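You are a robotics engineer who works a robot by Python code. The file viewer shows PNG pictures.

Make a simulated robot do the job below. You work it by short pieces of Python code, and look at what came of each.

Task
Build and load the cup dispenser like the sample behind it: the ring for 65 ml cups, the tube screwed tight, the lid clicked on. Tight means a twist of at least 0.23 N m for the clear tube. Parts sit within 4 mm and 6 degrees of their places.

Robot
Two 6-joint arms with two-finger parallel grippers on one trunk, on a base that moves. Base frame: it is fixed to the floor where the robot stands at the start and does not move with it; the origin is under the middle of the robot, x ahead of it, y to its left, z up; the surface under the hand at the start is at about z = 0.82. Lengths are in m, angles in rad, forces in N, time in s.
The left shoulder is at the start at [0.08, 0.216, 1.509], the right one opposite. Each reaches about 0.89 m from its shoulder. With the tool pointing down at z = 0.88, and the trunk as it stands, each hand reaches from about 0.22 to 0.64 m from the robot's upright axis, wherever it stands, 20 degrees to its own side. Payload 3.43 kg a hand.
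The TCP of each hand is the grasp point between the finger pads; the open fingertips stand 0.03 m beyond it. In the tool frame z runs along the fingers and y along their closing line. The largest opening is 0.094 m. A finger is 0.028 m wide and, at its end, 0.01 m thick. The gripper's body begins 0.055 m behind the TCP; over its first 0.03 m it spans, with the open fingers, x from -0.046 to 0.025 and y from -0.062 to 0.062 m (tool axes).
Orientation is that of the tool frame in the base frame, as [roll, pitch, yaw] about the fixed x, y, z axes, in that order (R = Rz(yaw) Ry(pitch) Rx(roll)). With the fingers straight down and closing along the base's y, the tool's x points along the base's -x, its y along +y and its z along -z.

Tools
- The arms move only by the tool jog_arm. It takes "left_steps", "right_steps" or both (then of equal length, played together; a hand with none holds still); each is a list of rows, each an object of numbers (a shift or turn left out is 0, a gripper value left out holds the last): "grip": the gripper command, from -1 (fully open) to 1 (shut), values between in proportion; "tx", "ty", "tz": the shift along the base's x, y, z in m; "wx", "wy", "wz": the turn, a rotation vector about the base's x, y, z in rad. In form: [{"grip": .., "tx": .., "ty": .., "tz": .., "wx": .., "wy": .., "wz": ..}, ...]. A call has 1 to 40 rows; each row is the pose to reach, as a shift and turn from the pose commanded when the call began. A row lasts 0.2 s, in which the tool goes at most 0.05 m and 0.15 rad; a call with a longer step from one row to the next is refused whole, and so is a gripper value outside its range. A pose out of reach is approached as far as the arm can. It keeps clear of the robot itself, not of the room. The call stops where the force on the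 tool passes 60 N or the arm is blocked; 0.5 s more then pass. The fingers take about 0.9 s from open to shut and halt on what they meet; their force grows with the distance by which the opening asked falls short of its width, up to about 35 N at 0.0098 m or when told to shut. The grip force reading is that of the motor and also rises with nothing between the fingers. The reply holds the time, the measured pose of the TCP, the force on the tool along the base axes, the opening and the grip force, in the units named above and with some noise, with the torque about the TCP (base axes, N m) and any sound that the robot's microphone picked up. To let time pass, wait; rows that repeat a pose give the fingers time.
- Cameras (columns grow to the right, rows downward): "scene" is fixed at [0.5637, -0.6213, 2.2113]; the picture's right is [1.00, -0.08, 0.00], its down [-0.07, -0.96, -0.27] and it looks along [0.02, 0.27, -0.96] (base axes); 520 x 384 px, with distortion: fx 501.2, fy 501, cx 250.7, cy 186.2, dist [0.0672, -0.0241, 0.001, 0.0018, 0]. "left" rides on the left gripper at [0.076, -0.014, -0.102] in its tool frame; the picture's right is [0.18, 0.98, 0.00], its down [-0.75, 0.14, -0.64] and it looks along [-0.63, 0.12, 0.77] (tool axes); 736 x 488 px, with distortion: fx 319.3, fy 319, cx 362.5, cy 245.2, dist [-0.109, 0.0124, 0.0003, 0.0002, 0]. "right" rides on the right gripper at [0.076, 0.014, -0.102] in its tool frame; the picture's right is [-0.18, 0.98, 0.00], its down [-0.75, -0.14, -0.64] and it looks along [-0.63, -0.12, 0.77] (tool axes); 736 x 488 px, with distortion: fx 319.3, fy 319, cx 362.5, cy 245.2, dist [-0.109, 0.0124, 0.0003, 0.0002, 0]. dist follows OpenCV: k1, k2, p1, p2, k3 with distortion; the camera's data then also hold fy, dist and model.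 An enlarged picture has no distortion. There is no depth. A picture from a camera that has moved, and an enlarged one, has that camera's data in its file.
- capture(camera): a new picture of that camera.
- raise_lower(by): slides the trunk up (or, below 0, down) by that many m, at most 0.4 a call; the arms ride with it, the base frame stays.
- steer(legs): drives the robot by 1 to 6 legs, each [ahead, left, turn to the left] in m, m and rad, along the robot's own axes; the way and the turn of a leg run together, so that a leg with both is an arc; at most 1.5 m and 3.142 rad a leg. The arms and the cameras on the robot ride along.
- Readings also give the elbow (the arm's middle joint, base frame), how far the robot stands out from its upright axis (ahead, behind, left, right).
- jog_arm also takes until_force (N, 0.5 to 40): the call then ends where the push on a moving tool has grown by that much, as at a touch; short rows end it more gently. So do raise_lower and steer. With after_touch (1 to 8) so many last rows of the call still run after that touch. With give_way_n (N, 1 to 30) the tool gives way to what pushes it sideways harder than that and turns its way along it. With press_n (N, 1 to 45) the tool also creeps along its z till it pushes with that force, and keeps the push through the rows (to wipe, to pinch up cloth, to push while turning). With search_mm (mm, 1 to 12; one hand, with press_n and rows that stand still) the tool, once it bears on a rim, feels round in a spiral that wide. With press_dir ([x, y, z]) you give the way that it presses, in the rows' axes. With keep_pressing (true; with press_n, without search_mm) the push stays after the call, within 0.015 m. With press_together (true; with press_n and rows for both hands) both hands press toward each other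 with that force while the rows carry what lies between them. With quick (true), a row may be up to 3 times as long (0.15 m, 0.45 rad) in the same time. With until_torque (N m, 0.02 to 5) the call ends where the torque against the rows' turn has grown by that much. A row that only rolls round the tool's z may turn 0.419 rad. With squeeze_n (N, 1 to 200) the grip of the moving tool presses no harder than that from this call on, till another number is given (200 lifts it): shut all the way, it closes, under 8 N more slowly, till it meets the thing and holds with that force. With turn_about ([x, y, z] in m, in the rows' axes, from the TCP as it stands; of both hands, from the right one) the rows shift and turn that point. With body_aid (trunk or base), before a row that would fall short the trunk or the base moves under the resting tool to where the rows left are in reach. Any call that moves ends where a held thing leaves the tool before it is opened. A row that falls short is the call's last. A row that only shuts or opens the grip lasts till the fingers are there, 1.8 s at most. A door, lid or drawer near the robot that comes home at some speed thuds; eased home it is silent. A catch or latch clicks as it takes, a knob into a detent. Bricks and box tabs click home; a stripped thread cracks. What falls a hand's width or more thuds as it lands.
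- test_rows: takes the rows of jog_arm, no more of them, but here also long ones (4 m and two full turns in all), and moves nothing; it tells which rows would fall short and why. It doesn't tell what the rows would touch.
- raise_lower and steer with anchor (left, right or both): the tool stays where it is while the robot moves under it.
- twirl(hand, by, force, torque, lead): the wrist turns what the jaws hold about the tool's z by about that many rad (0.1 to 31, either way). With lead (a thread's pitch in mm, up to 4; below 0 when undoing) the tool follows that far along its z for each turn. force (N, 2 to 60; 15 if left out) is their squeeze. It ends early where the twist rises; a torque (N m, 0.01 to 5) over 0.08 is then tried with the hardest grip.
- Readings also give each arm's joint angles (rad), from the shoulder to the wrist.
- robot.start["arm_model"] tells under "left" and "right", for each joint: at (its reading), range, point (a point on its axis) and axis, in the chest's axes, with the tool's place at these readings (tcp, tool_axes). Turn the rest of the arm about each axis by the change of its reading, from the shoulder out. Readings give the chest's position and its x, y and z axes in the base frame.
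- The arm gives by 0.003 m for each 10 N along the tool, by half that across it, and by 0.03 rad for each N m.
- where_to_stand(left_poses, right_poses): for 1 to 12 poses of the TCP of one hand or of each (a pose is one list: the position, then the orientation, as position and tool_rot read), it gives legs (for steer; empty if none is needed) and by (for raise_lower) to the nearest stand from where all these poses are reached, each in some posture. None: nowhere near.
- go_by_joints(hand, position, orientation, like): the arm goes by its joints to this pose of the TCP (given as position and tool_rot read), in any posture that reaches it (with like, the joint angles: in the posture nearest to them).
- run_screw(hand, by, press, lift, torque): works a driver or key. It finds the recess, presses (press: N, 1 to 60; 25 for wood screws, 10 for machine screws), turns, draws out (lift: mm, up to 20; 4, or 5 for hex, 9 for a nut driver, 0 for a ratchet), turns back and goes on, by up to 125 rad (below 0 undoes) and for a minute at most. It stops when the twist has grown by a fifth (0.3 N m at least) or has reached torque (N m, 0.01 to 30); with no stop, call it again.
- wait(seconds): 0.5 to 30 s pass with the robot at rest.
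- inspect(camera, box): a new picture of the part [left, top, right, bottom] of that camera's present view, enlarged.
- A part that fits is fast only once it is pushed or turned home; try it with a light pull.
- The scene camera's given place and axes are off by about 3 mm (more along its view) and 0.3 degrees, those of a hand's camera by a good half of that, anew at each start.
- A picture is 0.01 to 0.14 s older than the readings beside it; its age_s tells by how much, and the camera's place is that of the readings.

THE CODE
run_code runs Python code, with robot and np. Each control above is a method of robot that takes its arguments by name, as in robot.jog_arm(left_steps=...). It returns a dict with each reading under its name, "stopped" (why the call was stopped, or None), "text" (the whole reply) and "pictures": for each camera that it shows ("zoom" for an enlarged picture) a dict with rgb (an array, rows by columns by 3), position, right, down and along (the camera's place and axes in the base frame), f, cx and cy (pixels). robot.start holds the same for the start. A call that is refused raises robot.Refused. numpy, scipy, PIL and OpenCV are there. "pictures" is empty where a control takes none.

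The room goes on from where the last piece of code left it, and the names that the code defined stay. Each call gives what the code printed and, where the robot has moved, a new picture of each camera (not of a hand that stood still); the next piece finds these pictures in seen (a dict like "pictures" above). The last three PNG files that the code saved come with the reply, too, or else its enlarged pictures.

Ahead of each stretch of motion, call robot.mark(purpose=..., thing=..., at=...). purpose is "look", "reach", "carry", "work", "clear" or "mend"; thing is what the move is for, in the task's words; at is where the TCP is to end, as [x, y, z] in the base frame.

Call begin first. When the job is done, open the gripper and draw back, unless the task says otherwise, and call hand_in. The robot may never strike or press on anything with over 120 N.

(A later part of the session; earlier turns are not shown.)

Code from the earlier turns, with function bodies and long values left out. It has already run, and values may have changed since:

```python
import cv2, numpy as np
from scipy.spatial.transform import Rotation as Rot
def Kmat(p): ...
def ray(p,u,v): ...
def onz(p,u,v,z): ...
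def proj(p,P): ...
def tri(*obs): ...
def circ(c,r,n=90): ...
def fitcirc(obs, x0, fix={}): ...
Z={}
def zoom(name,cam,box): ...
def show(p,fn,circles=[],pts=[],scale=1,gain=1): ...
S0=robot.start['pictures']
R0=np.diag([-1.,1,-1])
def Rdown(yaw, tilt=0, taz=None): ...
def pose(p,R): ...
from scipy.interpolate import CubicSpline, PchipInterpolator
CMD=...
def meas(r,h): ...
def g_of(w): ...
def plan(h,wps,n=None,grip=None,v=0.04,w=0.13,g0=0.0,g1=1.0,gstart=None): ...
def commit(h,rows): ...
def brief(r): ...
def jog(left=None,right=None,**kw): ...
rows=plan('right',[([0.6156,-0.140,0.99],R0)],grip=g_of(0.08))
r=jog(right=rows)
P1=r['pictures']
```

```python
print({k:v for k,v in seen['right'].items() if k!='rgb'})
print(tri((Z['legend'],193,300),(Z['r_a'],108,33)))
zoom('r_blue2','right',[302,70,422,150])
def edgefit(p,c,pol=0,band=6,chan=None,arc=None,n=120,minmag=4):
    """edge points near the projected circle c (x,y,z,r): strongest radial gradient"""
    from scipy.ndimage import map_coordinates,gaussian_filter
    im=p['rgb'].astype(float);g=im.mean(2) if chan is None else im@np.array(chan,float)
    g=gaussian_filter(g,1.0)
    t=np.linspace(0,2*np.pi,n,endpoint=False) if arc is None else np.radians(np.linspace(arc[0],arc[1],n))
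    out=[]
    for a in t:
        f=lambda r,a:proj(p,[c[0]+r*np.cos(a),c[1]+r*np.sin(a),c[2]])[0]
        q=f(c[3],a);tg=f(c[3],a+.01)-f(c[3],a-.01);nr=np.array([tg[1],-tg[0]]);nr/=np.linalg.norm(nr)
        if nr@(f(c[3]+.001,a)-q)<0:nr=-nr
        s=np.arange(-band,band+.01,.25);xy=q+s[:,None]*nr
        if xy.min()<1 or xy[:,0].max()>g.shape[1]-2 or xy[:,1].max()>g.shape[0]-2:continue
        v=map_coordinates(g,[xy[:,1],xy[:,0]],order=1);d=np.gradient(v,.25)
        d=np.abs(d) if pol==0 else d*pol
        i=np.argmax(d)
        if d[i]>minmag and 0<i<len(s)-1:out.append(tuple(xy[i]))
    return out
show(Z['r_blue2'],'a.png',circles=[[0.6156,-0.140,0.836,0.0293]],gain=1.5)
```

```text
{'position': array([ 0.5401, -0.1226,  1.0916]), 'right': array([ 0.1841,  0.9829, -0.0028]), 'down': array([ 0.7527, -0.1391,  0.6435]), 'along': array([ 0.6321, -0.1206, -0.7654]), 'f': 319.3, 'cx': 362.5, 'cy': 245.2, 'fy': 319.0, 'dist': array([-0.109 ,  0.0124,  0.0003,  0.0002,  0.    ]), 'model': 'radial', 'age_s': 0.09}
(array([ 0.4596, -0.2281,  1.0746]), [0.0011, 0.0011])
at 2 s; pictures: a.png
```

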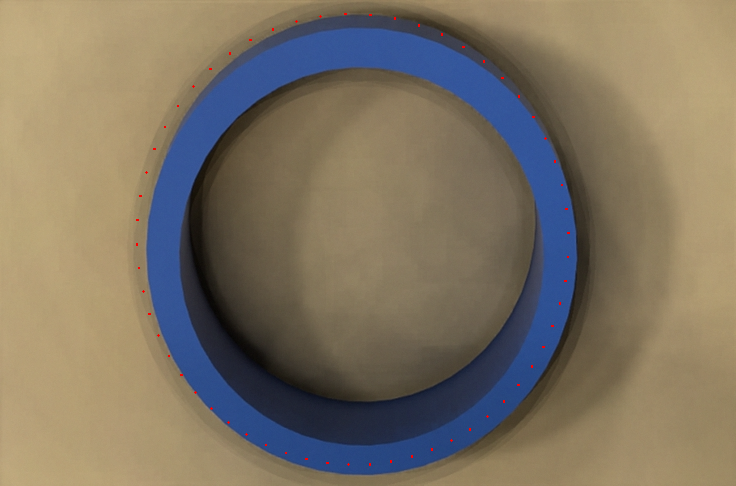

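```python
def fk(h,q,chest=None):
    m=robot.start['arm_model'][h];R=np.eye(3);t=np.zeros(3)
    for a,p,ax,qq in zip(m['at'],m['point'],m['axis'],q):
        ax=np.array(ax,float)
        if np.linalg.norm(ax)<.5:continue
        Rj=Rot.from_rotvec(ax/np.linalg.norm(ax)*(qq-a)).as_matrix();tj=np.array(p)-Rj@np.array(p)
        t=R@tj+t;R=R@Rj
    return R@np.array(m['tcp'])+t+(np.array(chest) if chest is not None else 0),R@np.array(m['tool_axes']).T
print(fk('right',r['right_joint angles'],r['chest position']) if 'right_joint angles' in r else '')
p=Z['r_blue2']
o=[(147,250),(577,255),(362,28),(362,475),(210,95),(515,95),(210,412),(514,412)]
for z in(0.832,0.836):
    c,e=fitcirc([(p,o)],[0.6156,-0.14,z,0.029],fix={2:z})
    eo=edgefit(p,c,chan=[-1,0,1],band=5);print(len(eo),fitcirc([(p,eo)],c,fix={2:z}))
    c2=[c[0],c[1],z,0.0247]
    ei=edgefit(p,c2,chan=[-.5,0,1],band=6);print(' in',len(ei),fitcirc([(p,ei)],c2,fix={2:z}))
pa=Z['r_blue'];oa=[(347,161),(463,262),(290,442),(164,345),(225,213),(410,383),(430,190)]
print('right cam only',fitcirc([(p,o),(pa,oa)],[0.6156,-0.14,.836,0.029]))
# depth of bore: bottom inner edge
print('bottom inner',fitcirc([(p,[(365,402),(240,345),(490,340),(189,230),(536,230)])],[0.617,-0.139,.82,0.0247],fix={3:0.0247}))
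zoom('r_f1','right',[200,165,320,245]);zoom('r_f2','right',[400,135,520,215])
```

```text
(array([ 0.6155, -0.1366,  0.9902]), array([[-1.    ,  0.0002,  0.0027],
       [ 0.0002,  1.    , -0.0018],
       [-0.0027, -0.0018, -1.    ]]))
120 (array([ 0.6185, -0.1395,  0.832 ,  0.0298]), 5.086935572689075e-05)
 in 111 (array([ 0.6185, -0.1395,  0.832 ,  0.0252]), 3.0750734610545085e-05)
120 (array([ 0.6173, -0.1392,  0.836 ,  0.0293]), 5.008554438976389e-05)
 in 120 (array([ 0.6173, -0.1392,  0.836 ,  0.0248]), 3.272575783617362e-05)
right cam only (array([ 0.6171, -0.139 ,  0.8364,  0.0293]), 0.00024698190893310517)
bottom inner (array([ 0.6165, -0.139 ,  0.8213,  0.0247]), 0.00016536912781556776)
at 2 s; pictures: 047_zoom.png, 048_zoom.png
```

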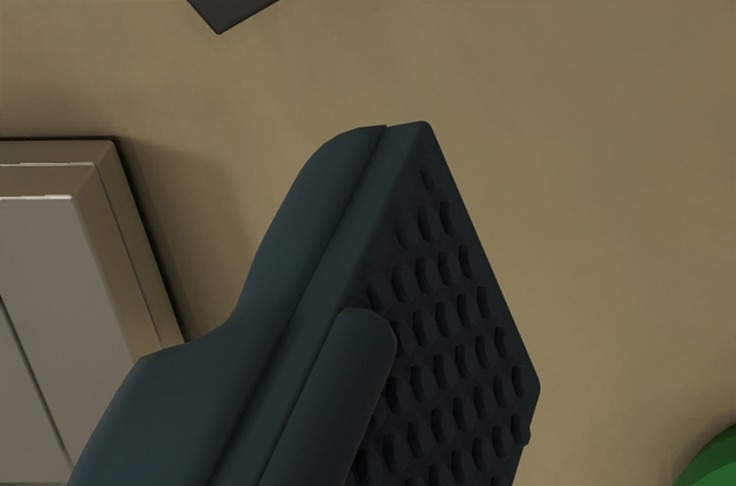

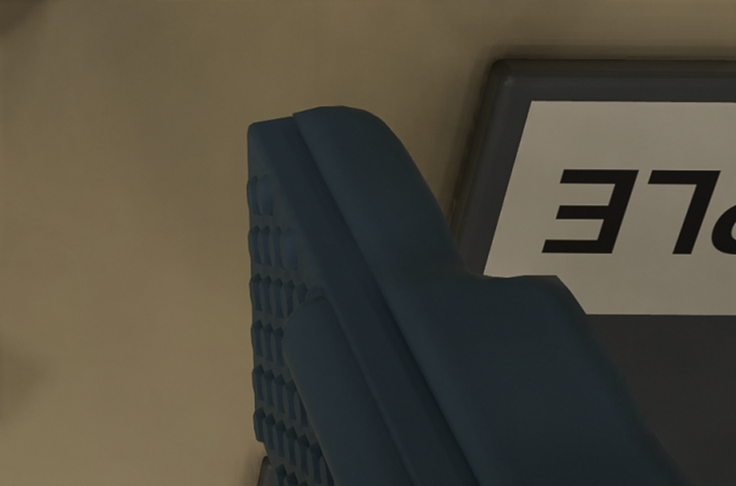

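```python
MOUNT={'right':dict(pos=np.array([0.076,0.014,-0.102])),'left':dict(pos=np.array([0.076,-0.014,-0.102]))}
for h in MOUNT:
    pc=S0[h];pp,RR=meas(robot.start,h)
    print(h,RR.T@(pc['position']-pp),RR.T@pc['right'],RR.T@pc['down'],RR.T@pc['along'])
pp,RR=meas(r,'right');pc=seen['right'];print(RR.T@(pc['position']-pp),RR.T@pc['right'],RR.T@pc['down'],RR.T@pc['along'])
def toolpic(p,h,M):
    q=dict(p);q['position']=MOUNT[h]['pos'];q['right'],q['down'],q['along']=M;return q
Mr=(RR.T@pc['right'],RR.T@pc['down'],RR.T@pc['along'])
for nm,uv in [('r_f1',(428,120)),('r_f1',(541,388)),('r_f2',(247,124)),('r_f2',(256,440))]:
    q=toolpic(Z[nm],'right',Mr);o,d=ray(q,*uv)
    print(nm,'z=.03:',o+d*(0.03-o[2])/d[2],' |y|=.04:',o+d*((-.04 if nm=='r_f1' else .04)-o[1])/d[1])
```

```text
right [ 0.0753  0.016  -0.1016] [-0.1812  0.9835  0.0015] [-0.7536 -0.1379 -0.6426] [-0.6318 -0.1175  0.7661]
left [ 0.0775 -0.0133 -0.1019] [0.1848 0.9828 0.0006] [-0.7541  0.1421 -0.6413] [-0.6303  0.118   0.7672]
[ 0.076   0.014  -0.1019] [-0.1825  0.9832  0.0028] [-0.7542 -0.1382 -0.6419] [-0.6308 -0.1193  0.7667]
r_f1 z=.03: [ 0.0127 -0.0431  0.03  ]  |y|=.04: [ 0.0161 -0.04    0.0229]
r_f1 z=.03: [-0.0143 -0.0431  0.03  ]  |y|=.04: [-0.0095 -0.04    0.0229]
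r_f2 z=.03: [0.013  0.0371 0.03  ]  |y|=.04: [0.0051 0.04   0.0467]
r_f2 z=.03: [-0.0157  0.0371  0.03  ]  |y|=.04: [-0.027   0.04    0.0463]
at 2 s; pictures: none, as the robot has not moved
```

```python
zoom('l_f1','left',[180,125,300,205]);zoom('l_f2','left',[410,170,530,270])
p=Z['l_blue']
c,e=fitcirc([(p,[(170,200),(255,133),(521,343),(440,413),(260,337),(420,200)])],[0.6,-0.15,0.836,0.0293],fix={3:0.0293});print(c,e)
show(p,'a.png',circles=[c,[c[0],c[1],c[2]-0.008,c[3]],[c[0],c[1],c[2]-0.015,0.0275]],gain=2.0)
show(Z['l_f1'],'b.png');show(Z['l_f2'],'c.png')
```

```text
[ 0.6134 -0.1387  0.8373  0.0293] 0.0003346151181119351
at 2 s; pictures: a.png, b.png, c.png
```

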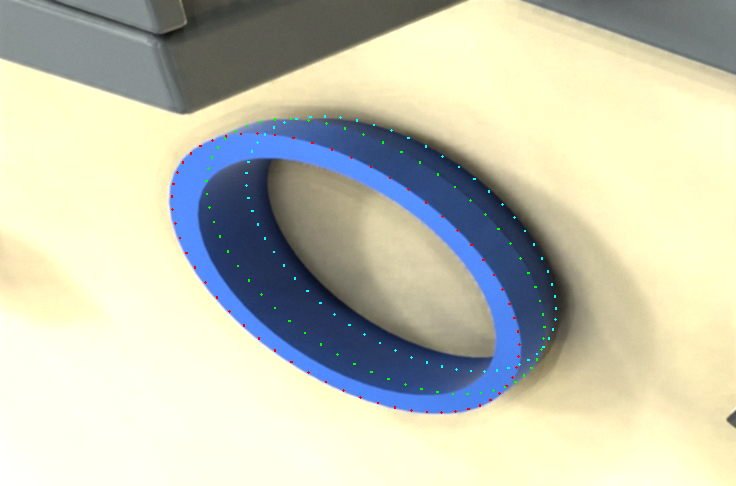

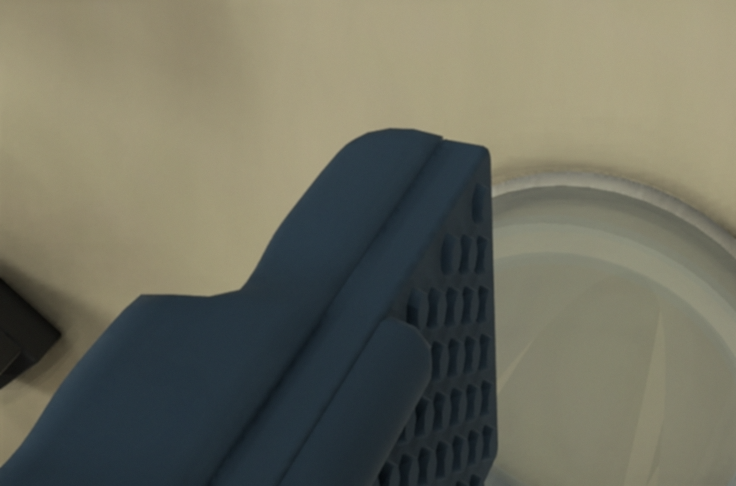

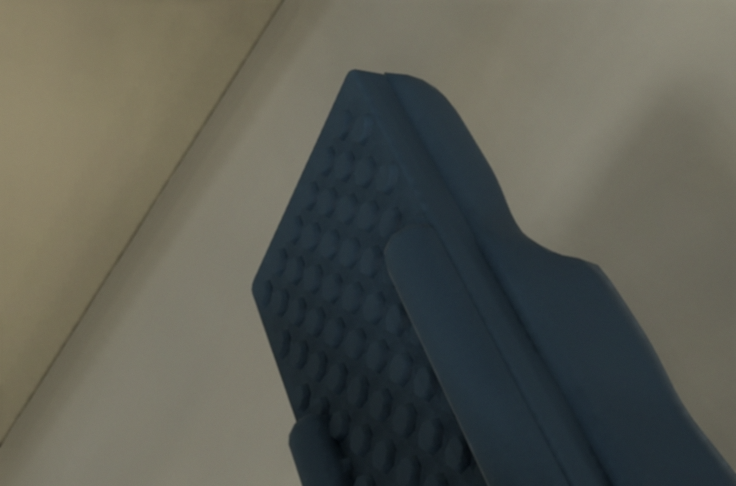

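```python
pp,RR=meas(robot.start,'left');pc=S0['left'];Ml=(RR.T@pc['right'],RR.T@pc['down'],RR.T@pc['along'])
for nm,uv in [('l_f1',(490,148)),('l_f1',(498,452)),('l_f2',(351,68)),('l_f2',(251,288))]:
    q=toolpic(Z[nm],'left',Ml);o,d=ray(q,*uv)
    print(nm,'z=.03:',o+d*(0.03-o[2])/d[2])
print('forearm edges',onz(seen['scene'],205,128,1.19),onz(seen['scene'],202,96,1.19),r['right_elbow'])
robot.mark(purpose='reach',thing='ring for 65 ml cups',at=[0.6163,-0.1365,0.8595])
r=robot.raise_lower(by=-0.08)
for h in CMD: CMD[h][0]=CMD[h][0]+[0,0,-0.08]
brief(r)
```

```text
l_f1 z=.03: [ 0.0142 -0.0485  0.03  ]
l_f1 z=.03: [-0.0131 -0.0485  0.03  ]
l_f2 z=.03: [0.0144 0.0478 0.03  ]
l_f2 z=.03: [-0.0132  0.0477  0.03  ]
forearm edges [ 0.4963 -0.1929  1.19  ] [ 0.4937 -0.116   1.19  ] [0.3012, -0.1848, 1.2221]
t 3.2 stopped None
left [0.5225, 0.1223, 0.9201] [3.141, -0.001, 3.141] F [0.4, 0.3, -0.5] T [-0.03, 0.01, -0.03] open 0.0941 0.2 cmd [0.5225 0.1218 0.9205] q [-0.208, 0.276, 0.0, 1.522, 0.0, -1.798, 0.208]
right [0.616, -0.1372, 0.9089] [-3.139, 0.0, -3.14] F [0.6, 0.0, 0.5] T [0.03, 0.01, -0.01] open 0.0799 0.0 cmd [ 0.6156 -0.14    0.91  ] q [-0.145, 0.555, 0.0, 1.052, -0.003, -1.607, 0.145]
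chest [0.001, 0.0004, 1.4287] base [-0.0009, 0.0008, 0.003]
at 3 s; pictures: scene, right, left
```

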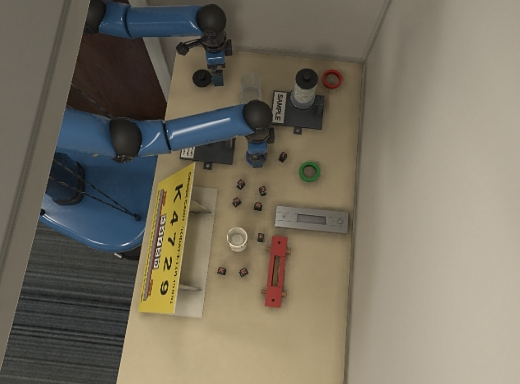

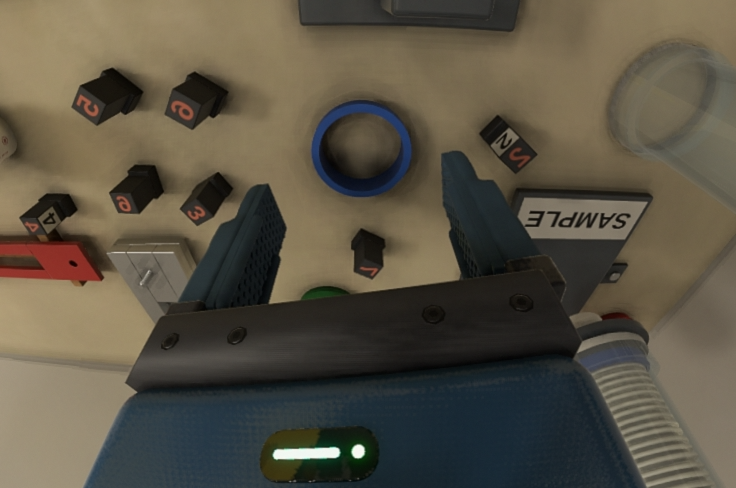

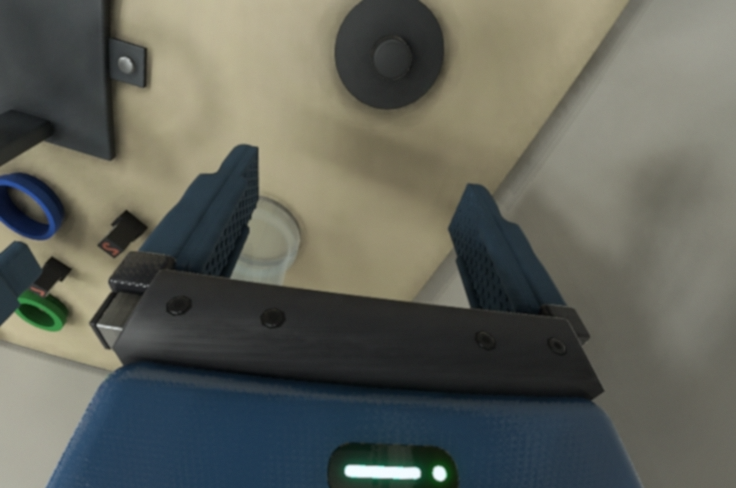

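```python
def mount_axes(h):
    s=1 if h=='left' else -1
    rt=np.array([s*0.1836,0.983,0]);al=np.array([-0.6305,s*0.1182,0.767])
    rt/=np.linalg.norm(rt);al-=rt*(al@rt);al/=np.linalg.norm(al);return np.stack([rt,np.cross(al,rt),al],1)
OFF={'left':np.array([-0.0023,0.0007,0.003]),'right':np.array([0.0008,0.003,0.0005])}
def toolof(p,h):
    C=np.stack([p['right'],p['down'],p['along']],1);R=C@mount_axes(h).T
    return np.array(p['position'])-R@MOUNT[h]['pos'],R
def cor(p,h):
    q=dict(p);t,R=toolof(p,h);q['position']=np.array(p['position'])+R@OFF[h];return q
print(toolof(seen['right'],'right'),meas(r,'right'))
print(toolof(seen['left'],'left'))
zoom('r_blue3','right',[292,100,432,200]);p=cor(Z['r_blue3'],'right')
c=[0.6163,-0.1362,0.836,0.0293]
eo=edgefit(p,c,chan=[-1,0,1],band=10,arc=(-100,100),pol=-1);print(len(eo),fitcirc([(p,eo)],c,fix={3:0.0293}))
p2=cor(Z['r_blue2'],'right');eo2=edgefit(p2,c,chan=[-1,0,1],band=6,pol=-1)
print(fitcirc([(p,eo),(p2,eo2)],c))
pl=cor(Z['l_blue'],'left');el=[(170,200),(255,133),(521,343),(440,413),(260,337),(420,200)]
print('left',fitcirc([(pl,el)],c,fix={3:0.0293}))
c,_=fitcirc([(p,eo),(p2,eo2)],c)
show(p,'a.png',circles=[c,[c[0],c[1],c[2]-.0085,c[3]],[c[0],c[1],c[2]-.015,0.0247]],gain=1.6)
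zoom('l_lid2','left',[310,0,470,115])
show(Z['l_lid2'],'b.png',gain=1.8)
```

```text
(array([ 0.6158, -0.1379,  0.9096]), array([[-1.    ,  0.0013,  0.0008],
       [ 0.0015,  1.    , -0.0024],
       [-0.0009, -0.0024, -1.    ]])) (array([ 0.616 , -0.1372,  0.9089]), array([[-1.    , -0.0016,  0.    ],
       [-0.0016,  1.    , -0.0026],
       [ 0.    , -0.0026, -1.    ]]))
(array([0.5237, 0.1221, 0.9204]), array([[-1.0001, -0.0014, -0.    ],
       [-0.0014,  1.    ,  0.0002],
       [-0.    ,  0.0001, -1.    ]]))
100 (array([ 0.6157, -0.1361,  0.8348,  0.0293]), 2.9182606829232662e-05)
(array([ 0.6182, -0.1366,  0.8296,  0.03  ]), 0.00010191327405165657)
left (array([ 0.6157, -0.138 ,  0.8343,  0.0293]), 0.0003346151181120419)
at 3 s; pictures: a.png, b.png
```

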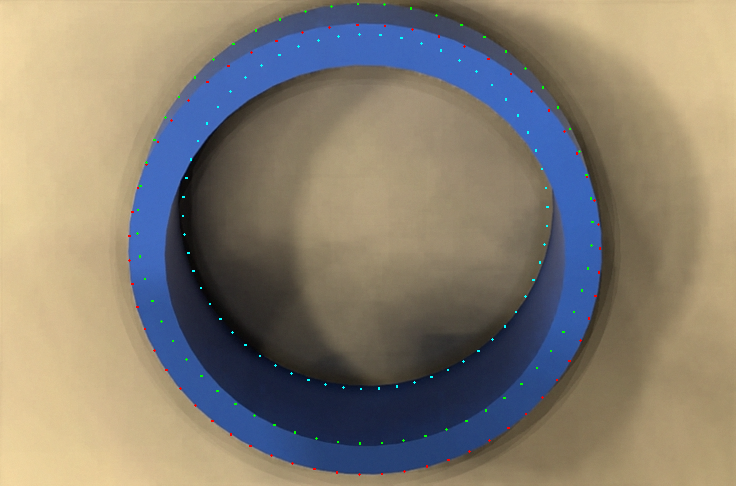

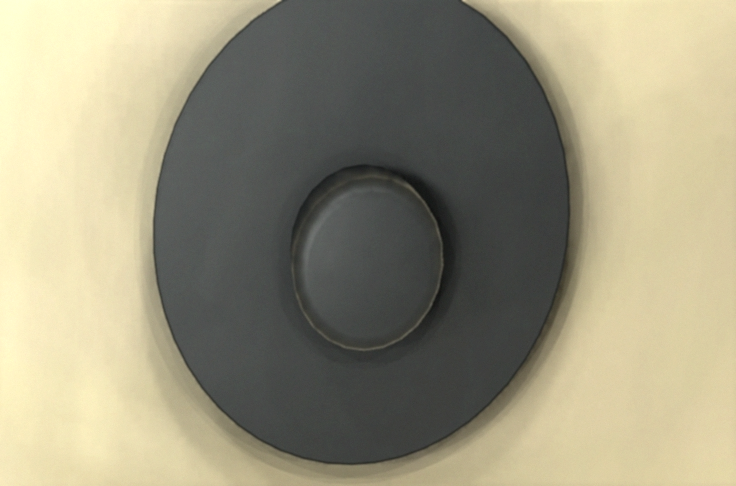

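```python
CMD['right']=[np.array([0.6159,-0.1372,0.9094]),R0.copy()]
rows=plan('right',[([0.6158,-0.1363,0.858],R0)],n=4,grip=g_of(0.074))
print(robot.test_rows(right_steps=rows)['text'])
r=jog(right=rows)
zoom('r_blue4','right',[270,130,460,260]);p=cor(Z['r_blue4'],'right')
c=[0.6158,-0.1362,0.835,0.0293]
eo=edgefit(p,c,chan=[-1,0,1],band=12,arc=(-60,60),pol=-1)
ei=edgefit(p,c[:3]+[0.0248],chan=[-1,0,1],band=12,arc=(130,230),pol=1)
c1,e=fitcirc([(p,eo)],c,fix={3:0.0293});print(len(eo),c1,e,toolof(Z['r_blue4'],'right')[0])
show(p,'a.png',circles=[c,c1],gain=1.6)
```

```text
every row is in reach
t 4.4 stopped None
left [0.5223, 0.1224, 0.9196] [3.141, -0.001, 3.141] F [0.1, 0.1, 0.8] T [-0.02, 0.0, -0.03] open 0.0941 0.1 cmd [0.5225 0.1218 0.9205] q [-0.208, 0.276, 0.0, 1.522, 0.0, -1.798, 0.208]
right [0.6147, -0.1366, 0.8581] [-3.139, -0.001, -3.14] F [0.0, -0.3, 0.2] T [-0.04, -0.03, -0.02] open 0.0741 0.1 cmd [ 0.6158 -0.1363  0.858 ] q [-0.148, 0.588, 0.0, 0.831, -0.003, -1.421, 0.148]
chest [0.001, 0.0005, 1.4287] base [-0.0009, 0.0008, 0.003]
  > right joints allow a turn about the tool's z of: [2.793, -3.142]
120 [ 0.6165 -0.1359  0.8357  0.0293] 3.4389421018603e-05 [ 0.6143 -0.1366  0.8587]
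at 4 s; pictures: scene, right, a.png
```

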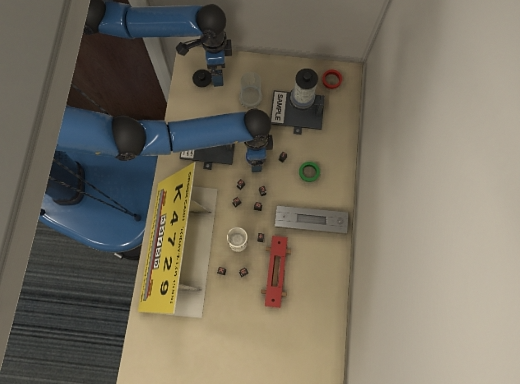

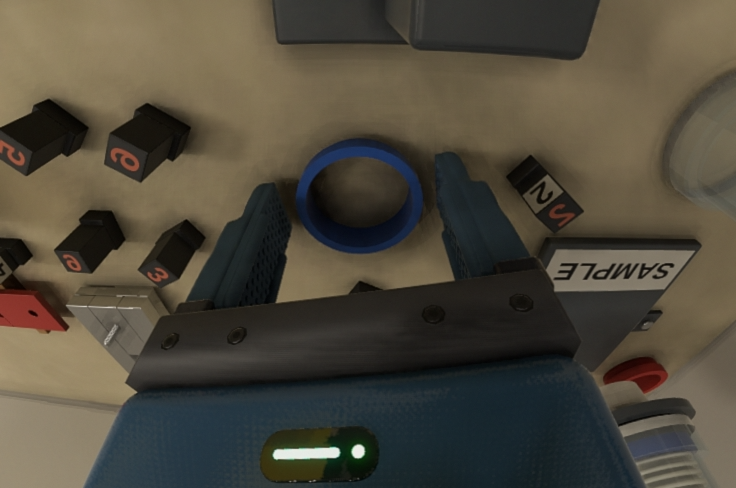

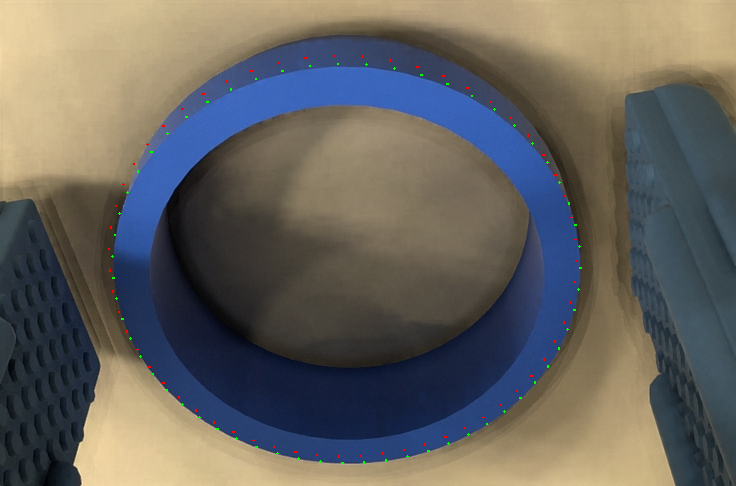

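```python
r=jog(right=[dict(grip=1.0)],squeeze_n=18)
if 0.052<r['right_opening']<0.062:
    robot.mark(purpose='carry',thing='ring for 65 ml cups',at=[0.4845,-0.088,0.945])
    r=robot.raise_lower(by=0.08)
    for h in CMD: CMD[h][0]=CMD[h][0]+[0,0,0.08]
    brief(r)
obs=[(cor(Z['r_neck'],'right'),[(213,180),(240,65),(225,240),(310,293),(420,260),(560,120)]),
 (cor(Z['l_neck'],'left'),[(284,240),(260,150),(200,60),(215,311),(100,281),(0,212)])]
print(fitcirc(obs,[0.485,-0.09,0.916,0.03]))
obs=[(cor(Z['r_neck'],'right'),[(224,180),(250,70),(237,235),(310,280),(420,247)]),
 (cor(Z['l_neck'],'left'),[(272,240),(248,150),(190,62),(215,302),(100,273)])]
print(fitcirc(obs,[0.485,-0.09,0.916,0.03]))
```

```text
t 5.9 stopped None
left [0.5222, 0.1224, 0.9196] [3.141, -0.001, 3.141] F [0.2, 1.2, -0.3] T [0.0, 0.01, 0.03] open 0.0941 0.2 cmd [0.5225 0.1218 0.9205] q [-0.208, 0.276, 0.0, 1.522, 0.0, -1.798, 0.208]
right [0.6132, -0.1357, 0.8573] [-3.139, -0.001, -3.14] F [0.5, 0.2, 0.8] T [-0.02, 0.01, 0.01] open 0.058 16.4 cmd [ 0.6158 -0.1363  0.858 ] q [-0.148, 0.585, 0.0, 0.838, -0.003, -1.424, 0.15]
chest [0.0009, 0.0005, 1.4286] base [-0.0009, 0.0008, 0.003]
  > right joints allow a turn about the tool's z of: [2.793, -3.142]
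t 7.5 stopped None
left [0.5217, 0.1238, 0.9979] [3.141, -0.001, 3.141] F [-0.6, -0.8, -0.4] T [-0.03, -0.01, -0.01] open 0.0941 0.1 cmd [0.5225 0.1218 1.0005] q [-0.208, 0.276, 0.0, 1.524, 0.0, -1.799, 0.208]
right [0.6129, -0.1355, 0.9365] [-3.139, -0.001, -3.14] F [0.1, -0.4, 0.2] T [-0.02, -0.01, 0.02] open 0.0577 16.9 cmd [ 0.6158 -0.1363  0.938 ] q [-0.148, 0.586, 0.0, 0.838, -0.003, -1.426, 0.148]
chest [0.0009, -0.0007, 1.5077] base [-0.0009, 0.0008, 0.003]
(array([ 0.4867, -0.0872,  0.915 ,  0.0308]), 0.0004500840097513486)
(array([ 0.4871, -0.0874,  0.9147,  0.0286]), 0.00042953676090956035)
at 7 s; pictures: scene, right, left
```

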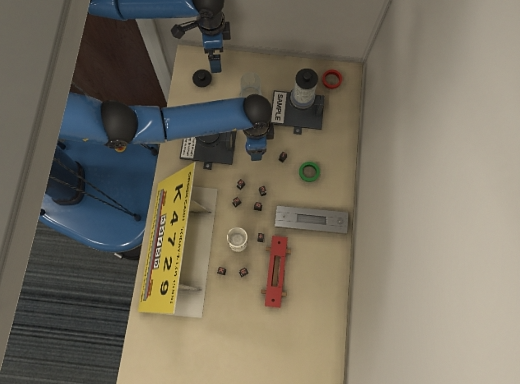

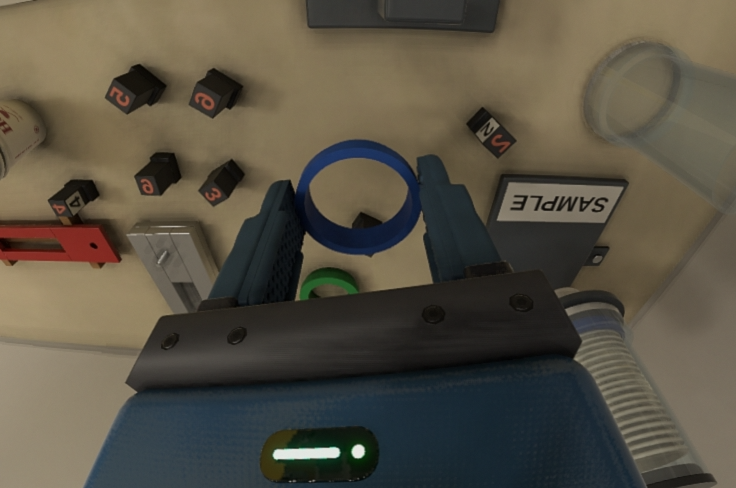

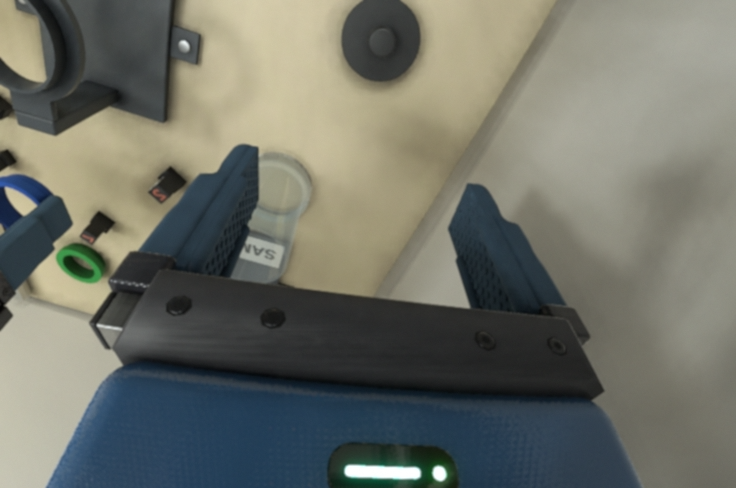

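```python
CMD['right'][0]=np.array([0.6135,-0.1357,0.9368])
rows=plan('right',[([0.575,-0.121,0.974],R0),([0.4845,-0.0875,0.970],R0)])
print(len(rows),robot.test_rows(right_steps=rows)['text'])
r=jog(right=rows)
zoom('r_place','right',[255,90,475,260]);p=cor(Z['r_place'],'right')
t,R=toolof(Z['r_place'],'right');print(t)
show(p,'a.png',gain=2.0)
zoom('l_place','left',[0,0,180,140]);show(Z['l_place'],'b.png',gain=1.5)
```

```text
5 every row is in reach
t 9.0 stopped None
left [0.5219, 0.1231, 0.9986] [3.141, -0.001, 3.141] F [0.2, -0.5, 0.6] T [0.01, -0.03, -0.04] open 0.0941 0.1 cmd [0.5225 0.1218 1.0005] q [-0.208, 0.276, 0.0, 1.525, 0.0, -1.801, 0.208]
right [0.4835, -0.0904, 0.9696] [-3.139, -0.001, -3.14] F [-1.0, -0.8, -0.3] T [-0.01, -0.01, 0.01] open 0.0577 16.9 cmd [ 0.4845 -0.0875  0.97  ] q [-0.304, 0.187, 0.0, 1.552, -0.003, -1.74, 0.304]
chest [0.0005, -0.0008, 1.5077] base [-0.0009, 0.0008, 0.003]
  > right joints allow a turn about the tool's z of: [2.618, -3.316]
[ 0.484  -0.0893  0.9697]
at 9 s; pictures: scene, right, a.png, b.png
```

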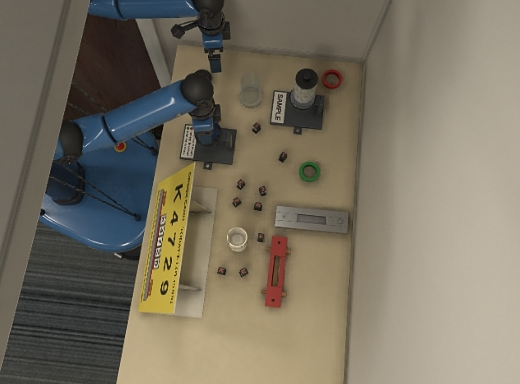

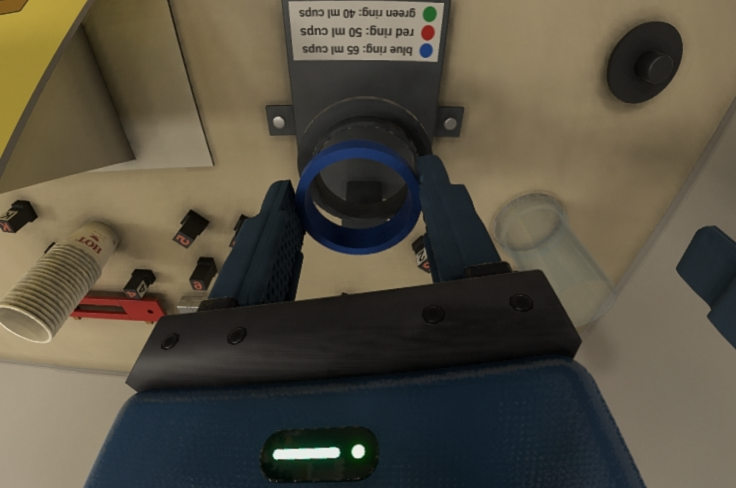

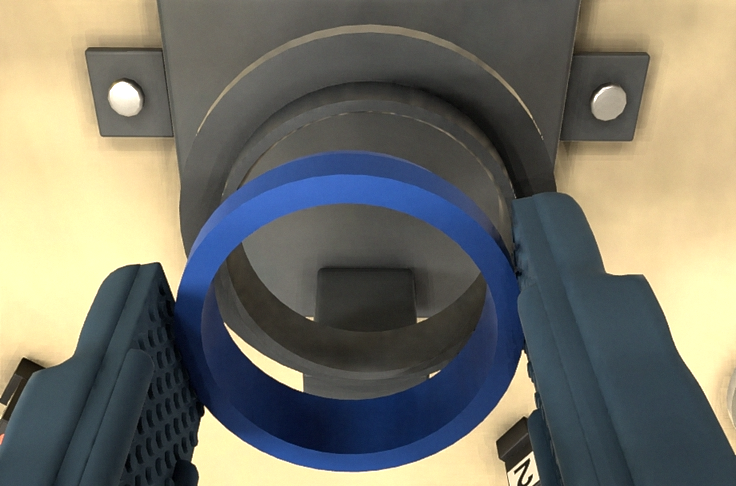

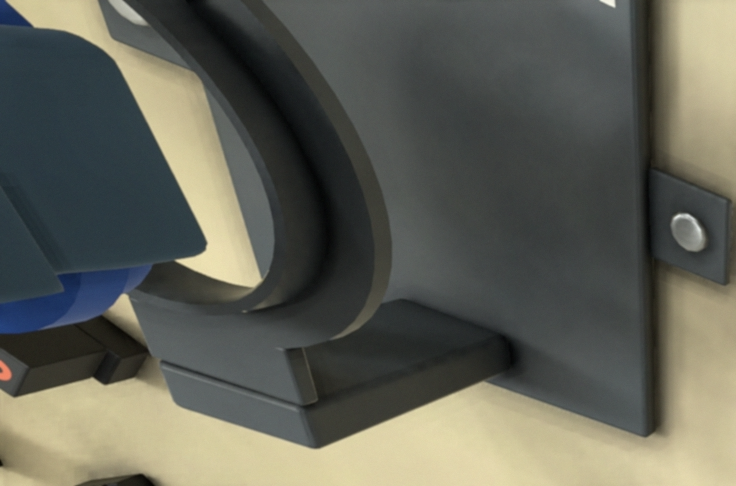

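```python
p=cor(Z['r_place'],'right')
ringpts=[(348,174),(349,471),(174,322),(524,322),(215,222),(482,222)]
cr,e=fitcirc([(p,ringpts)],[0.487,-0.09,0.947,0.0293],fix={3:0.0293})
eo=edgefit(p,cr,chan=[-1,0,1],band=4,arc=(-70,70),pol=-1)+edgefit(p,cr,chan=[-1,0,1],band=4,arc=(130,230),pol=-1)
cr,e=fitcirc([(p,eo)],cr,fix={3:0.0293});print('ring',cr,e,cr[:3]-t)
inner=[(368,111),(300,128),(440,128),(245,178),(497,180),(365,372),(300,355),(430,357),(240,298)]
outer=[(368,99),(300,114),(440,115),(365,380),(226,190),(510,190)]
for nm,pts in(('in',inner),('out',outer)):
    print(nm,fitcirc([(p,pts)],[0.487,-0.087,0.915,0.029],fix={2:0.915}),fitcirc([(p,pts)],[0.487,-0.087,0.915,0.029],fix={2:0.913})[0])
obs=[(p,inner),(cor(Z['r_neck'],'right'),[(224,180),(250,70),(237,235),(310,280),(420,247)]),
 (cor(Z['l_neck'],'left'),[(272,240),(248,150),(190,62),(215,302),(100,273)])]
cn,e=fitcirc(obs,[0.485,-0.09,0.916,0.03]);print(cn,e)
cn,_=fitcirc([(p,inner)],[0.487,-0.087,0.915,0.029],fix={2:0.915})
show(p,'a.png',circles=[cr,cn,[cn[0],cn[1],cn[2],0.0308],[cn[0],cn[1],0.904,0.041]],gain=2.6,scale=1.6)
```

```text
ring [ 0.487  -0.0894  0.9463  0.0293] 7.899447003564913e-05 [ 0.003  -0.     -0.0233]
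in (array([ 0.4878, -0.0859,  0.915 ,  0.0279]), 0.00016889898032061725) [ 0.4888 -0.0861  0.913   0.0282]
out (array([ 0.4879, -0.0862,  0.915 ,  0.0299]), 0.00016428114092268984) [ 0.4889 -0.0864  0.913   0.0303]
[ 0.488  -0.0869  0.9141  0.028 ] 0.0006136277615026791
at 9 s; pictures: a.png
```

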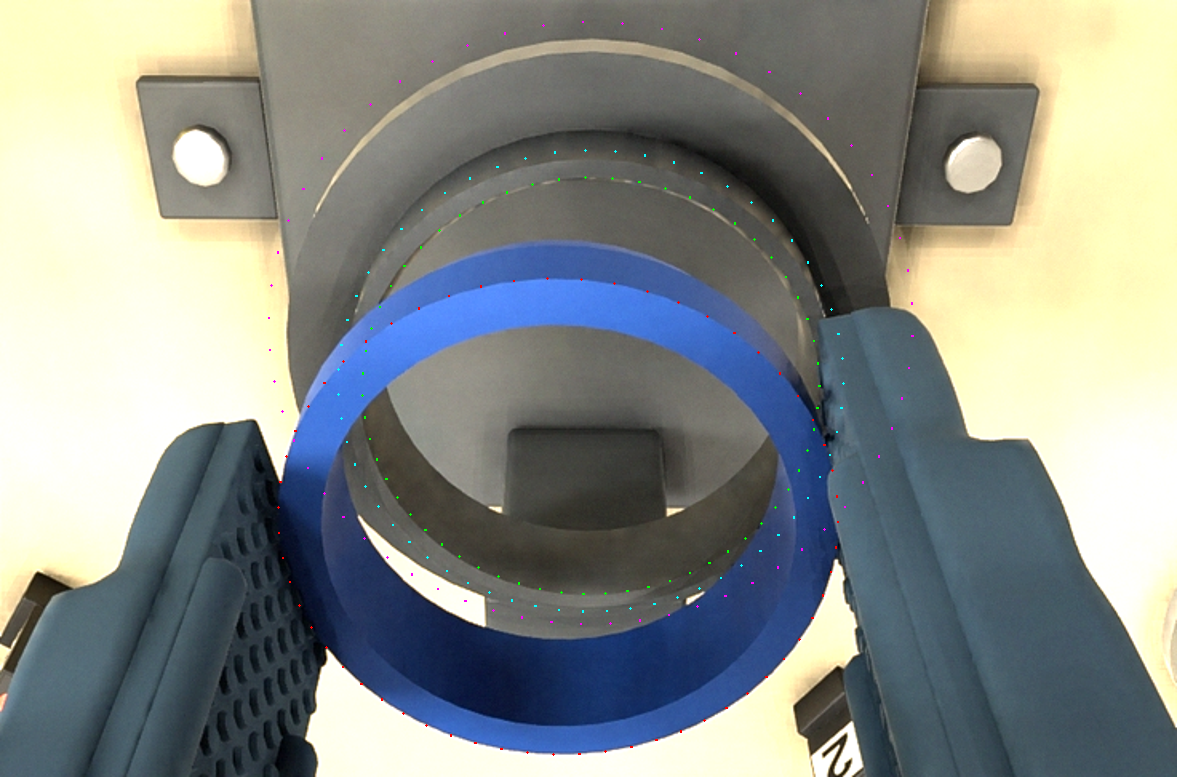

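```python
rows=plan('right',[(CMD['right'][0]+[0.001,0.0034,-0.013],R0)],n=3)
r=jog(right=rows)
zoom('r_place2','right',[255,90,475,260]);p=cor(Z['r_place2'],'right')
t2,R=toolof(Z['r_place2'],'right');print(t2)
cr2=np.r_[cr[:3]-t+t2,0.0293]
eo=edgefit(p,cr2,chan=[-1,0,1],band=5,arc=(-70,70),pol=-1)+edgefit(p,cr2,chan=[-1,0,1],band=4,arc=(130,230),pol=-1)
cr2,e=fitcirc([(p,eo)],cr2,fix={3:0.0293});print('ring',cr2,e)
show(p,'a.png',circles=[[cr2[0],cr2[1],0.9145,0.030],[cr2[0],cr2[1],0.9045,0.0385]],gain=2.6,scale=1.6)
```

```text
t 9.8 stopped None
left [0.5223, 0.1232, 0.9983] [3.141, -0.001, 3.141] F [0.1, 0.2, -0.4] T [0.01, 0.0, 0.02] open 0.0941 0.0 cmd [0.5225 0.1218 1.0005] q [-0.208, 0.276, 0.0, 1.525, 0.0, -1.801, 0.208]
right [0.4852, -0.0871, 0.9573] [-3.139, -0.003, 3.14] F [-1.4, -0.7, -1.2] T [0.02, -0.01, 0.0] open 0.0577 16.6 cmd [ 0.4855 -0.0841  0.957 ] q [-0.311, 0.195, 0.0, 1.503, -0.002, -1.702, 0.311]
chest [0.0013, -0.0007, 1.5077] base [-0.0009, 0.0008, 0.003]
  > right joints allow a turn about the tool's z of: [2.618, -3.316]
[ 0.4858 -0.085   0.9573]
ring [ 0.4888 -0.085   0.934   0.0293] 7.801645057559018e-05
at 10 s; pictures: scene, right, a.png
```

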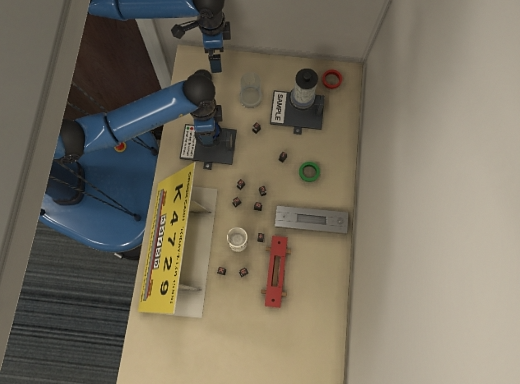

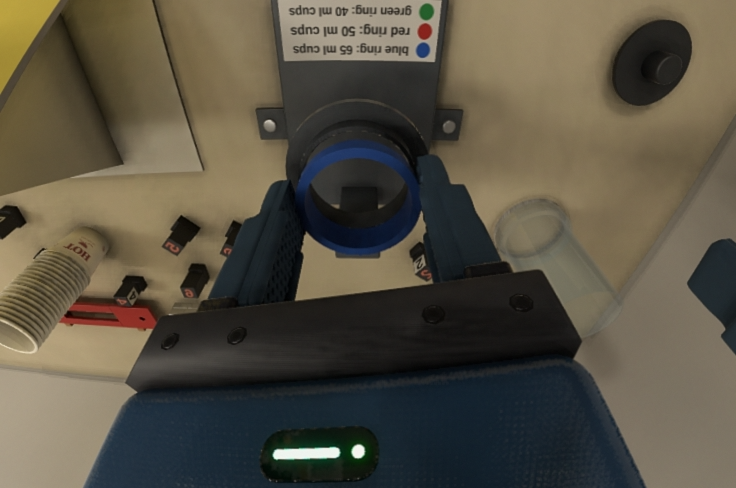

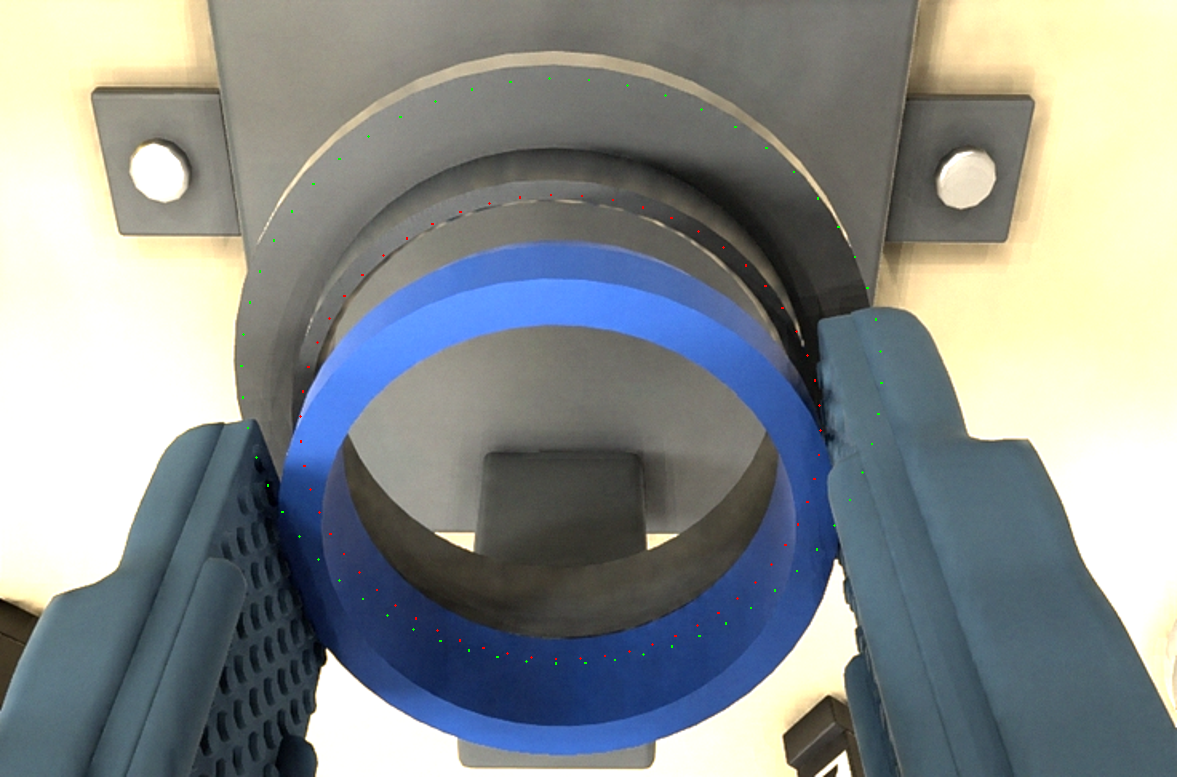

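```python
S=lambda L,k=1.6:[((u+.5)/k-.5,(v+.5)/k-.5) for u,v in L]
pts=S([(560,200),(430,227),(690,227),(345,305),(772,300),(560,635)])
for z in(0.913,0.9145,0.916):
    c,e=fitcirc([(p,pts)],[0.487,-0.087,z,0.028],fix={2:z});print(z,c,e,'offset',c[:2]-cr2[:2])
    c,e=fitcirc([(p,S([(552,65),(400,104),(710,105),(290,200),(820,205),(236,340)]))],[0.487,-0.087,z-.01,0.04],fix={2:z-.01});print('  flange',c,e)
```

```text
0.913 [ 0.4877 -0.0847  0.913   0.0284] 0.00026841429963232944 offset [-0.0011  0.0003]
  flange [ 0.4877 -0.0857  0.903   0.0383] 0.0001991456920336292
0.9145 [ 0.4869 -0.0846  0.9145  0.0281] 0.0002656546184101305 offset [-0.0019  0.0005]
  flange [ 0.487  -0.0855  0.9045  0.0379] 0.0001972295299050383
0.916 [ 0.4861 -0.0844  0.916   0.0278] 0.00026289493719520925 offset [-0.0027  0.0006]
  flange [ 0.4862 -0.0853  0.906   0.0376] 0.00019531336777655283
at 10 s; pictures: none, as the robot has not moved
```

```python
rows=[dict(tx=-0.0016,tz=-0.002),dict(tx=-0.0016,tz=-0.005),dict(tx=-0.0016,tz=-0.008),dict(tx=-0.0016,tz=-0.0105),dict(tx=-0.0016,tz=-0.013)]
r=jog(right=rows,until_force=4)
zoom('r_place3','right',[255,90,475,260]);p=cor(Z['r_place3'],'right')
t3,R=toolof(Z['r_place3'],'right');print(t3)
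cr3=np.r_[cr[:3]-t+t3,0.0293]
show(p,'a.png',circles=[cr3,[cr3[0],cr3[1],0.9145,0.030]],gain=2.6,scale=1.6)
zoom('l_place3','left',[0,0,180,140]);show(Z['l_place3'],'b.png',gain=1.5)
```

```text
t 11.2 stopped stopped in row 5 (right hand): the force on the tool changed by as much as was asked; the commanded pose now lies on the row's line, as far along as the tool got
left [0.5221, 0.123, 0.9985] [3.141, -0.001, 3.141] F [1.1, 0.9, 0.3] T [0.01, -0.02, 0.04] open 0.0941 0.0 cmd [0.5225 0.1218 1.0005] q [-0.208, 0.276, 0.0, 1.525, 0.0, -1.801, 0.208]
right [0.4851, -0.0856, 0.9518] [-3.138, -0.001, 3.139] F [0.8, -1.9, -0.9] T [-0.08, 0.0, -0.04] open 0.0577 17.0 cmd [ 0.4851 -0.0856  0.9518] q [-0.314, 0.194, 0.0, 1.485, -0.005, -1.684, 0.314]
chest [0.0008, -0.0011, 1.5077] base [-0.0009, 0.0008, 0.003]
  > right joints allow a turn about the tool's z of: [2.618, -3.316]
  > stopped in row 5 (right hand): the force on the tool changed by as much as was asked; the commanded pose now lies on the row's line, as far along as the tool got
[ 0.485  -0.0854  0.9518]
at 11 s; pictures: scene, right, a.png, b.png
```

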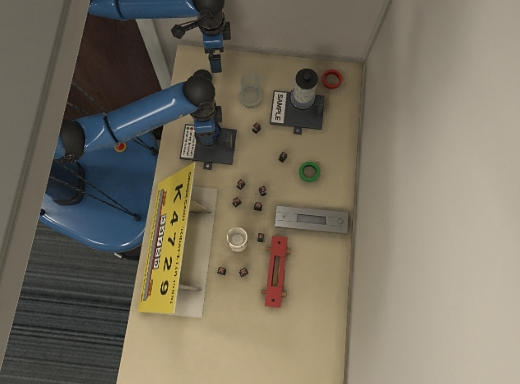

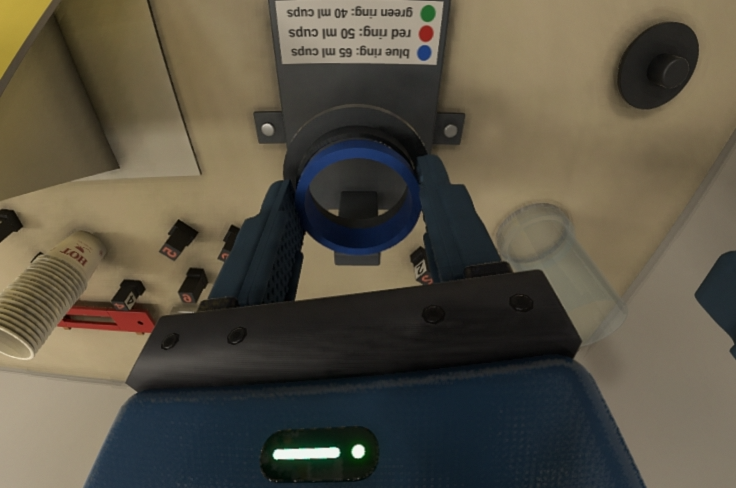

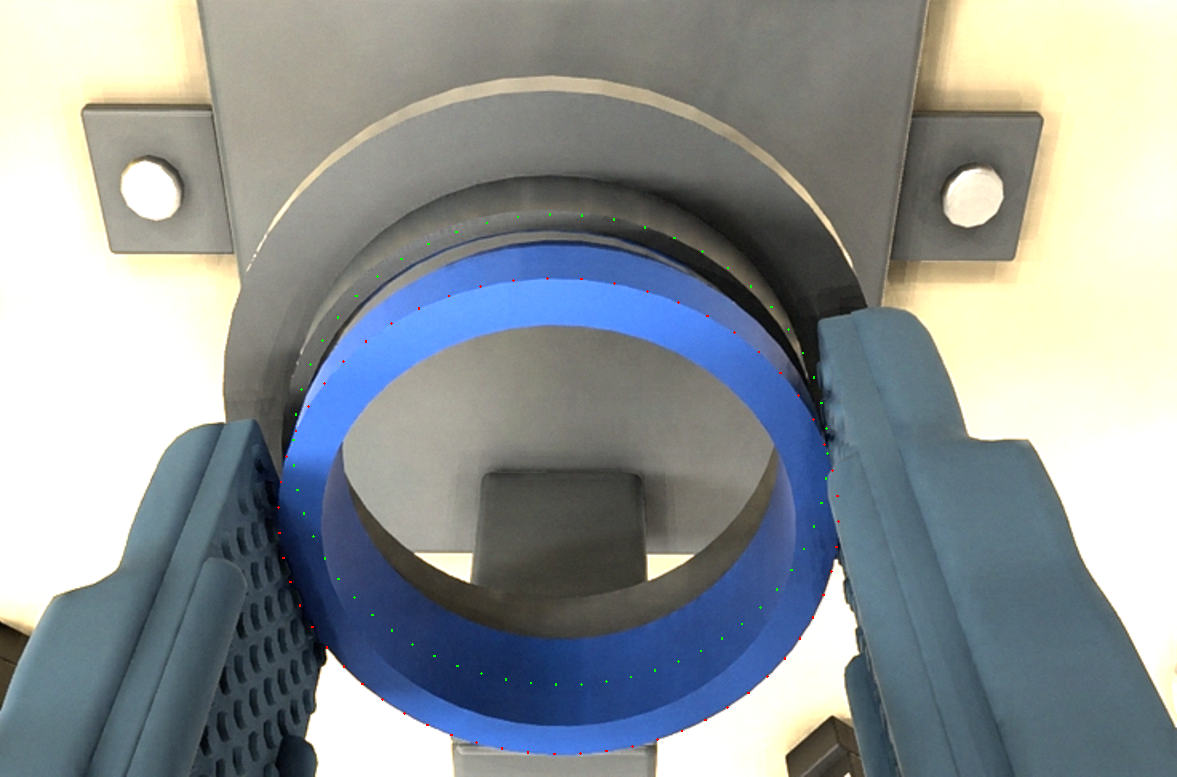

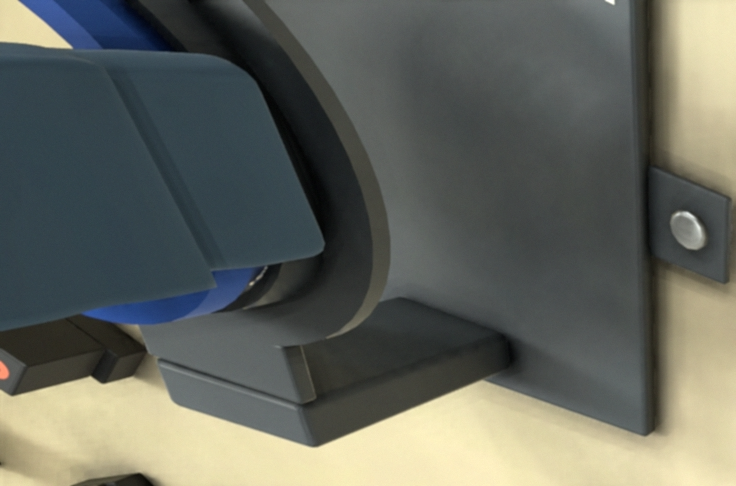

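```python
print('ring',cr3)
fl=S([(548,90),(400,125),(710,135),(290,212),(820,236),(224,380)])
ob=edgefit(p,[0.487,-0.086,0.9045,0.0379],band=6,arc=(125,235),pol=1,minmag=1.5)
for z in(0.903,0.9045):
    print(fitcirc([(p,ob)],[0.487,-0.087,z,0.04],fix={2:z}),len(ob))
# same fit in the two earlier pictures
for k in('r_place','r_place2','r_place3'):
    q=cor(Z[k],'right');tt,_=toolof(Z[k],'right')
    ob=edgefit(q,[0.4875,-0.0858,0.9045,0.0379],band=8,arc=(135,225),pol=1,minmag=1.5)
    c,e=fitcirc([(q,ob)],[0.487,-0.087,.9045,0.0379],fix={2:.9045,3:0.0379})
    print(k,c,e,'neck - ring',c[:2]-(cr[:2]-t[:2]+tt[:2]))
inn=S([(560,230),(450,250),(670,252),(350,325),(770,330)])
print(fitcirc([(p,inn)],[0.487,-0.087,.9135,0.028],fix={2:.9135,3:.0283}))
bot=S([(555,598),(450,578),(670,570),(365,490),(760,490)])
print('bore bottom',fitcirc([(p,bot)],[0.487,-0.087,.9,0.028],fix={3:.0283}))
```

```text
ring [ 0.488  -0.0855  0.9285  0.0293]
(array([ 0.4883, -0.0867,  0.903 ,  0.0389]), 4.866825827347029e-05) 118
(array([ 0.4875, -0.0865,  0.9045,  0.0386]), 4.8182503035189845e-05) 118
r_place [ 0.4875 -0.0862  0.9045  0.0379] 7.440212278377793e-05 neck - ring [0.0005 0.0031]
r_place2 [ 0.4866 -0.0855  0.9045  0.0379] 6.166077272587789e-05 neck - ring [-0.0022 -0.0004]
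r_place3 [ 0.4868 -0.0865  0.9045  0.0379] 7.674553589772288e-05 neck - ring [-0.0012 -0.001 ]
(array([ 0.4881, -0.0856,  0.9135,  0.0283]), 8.840883914801552e-05)
bore bottom (array([ 0.4923, -0.0869,  0.8918,  0.0283]), 0.0004785658642068706)
at 11 s; pictures: none, as the robot has not moved
```

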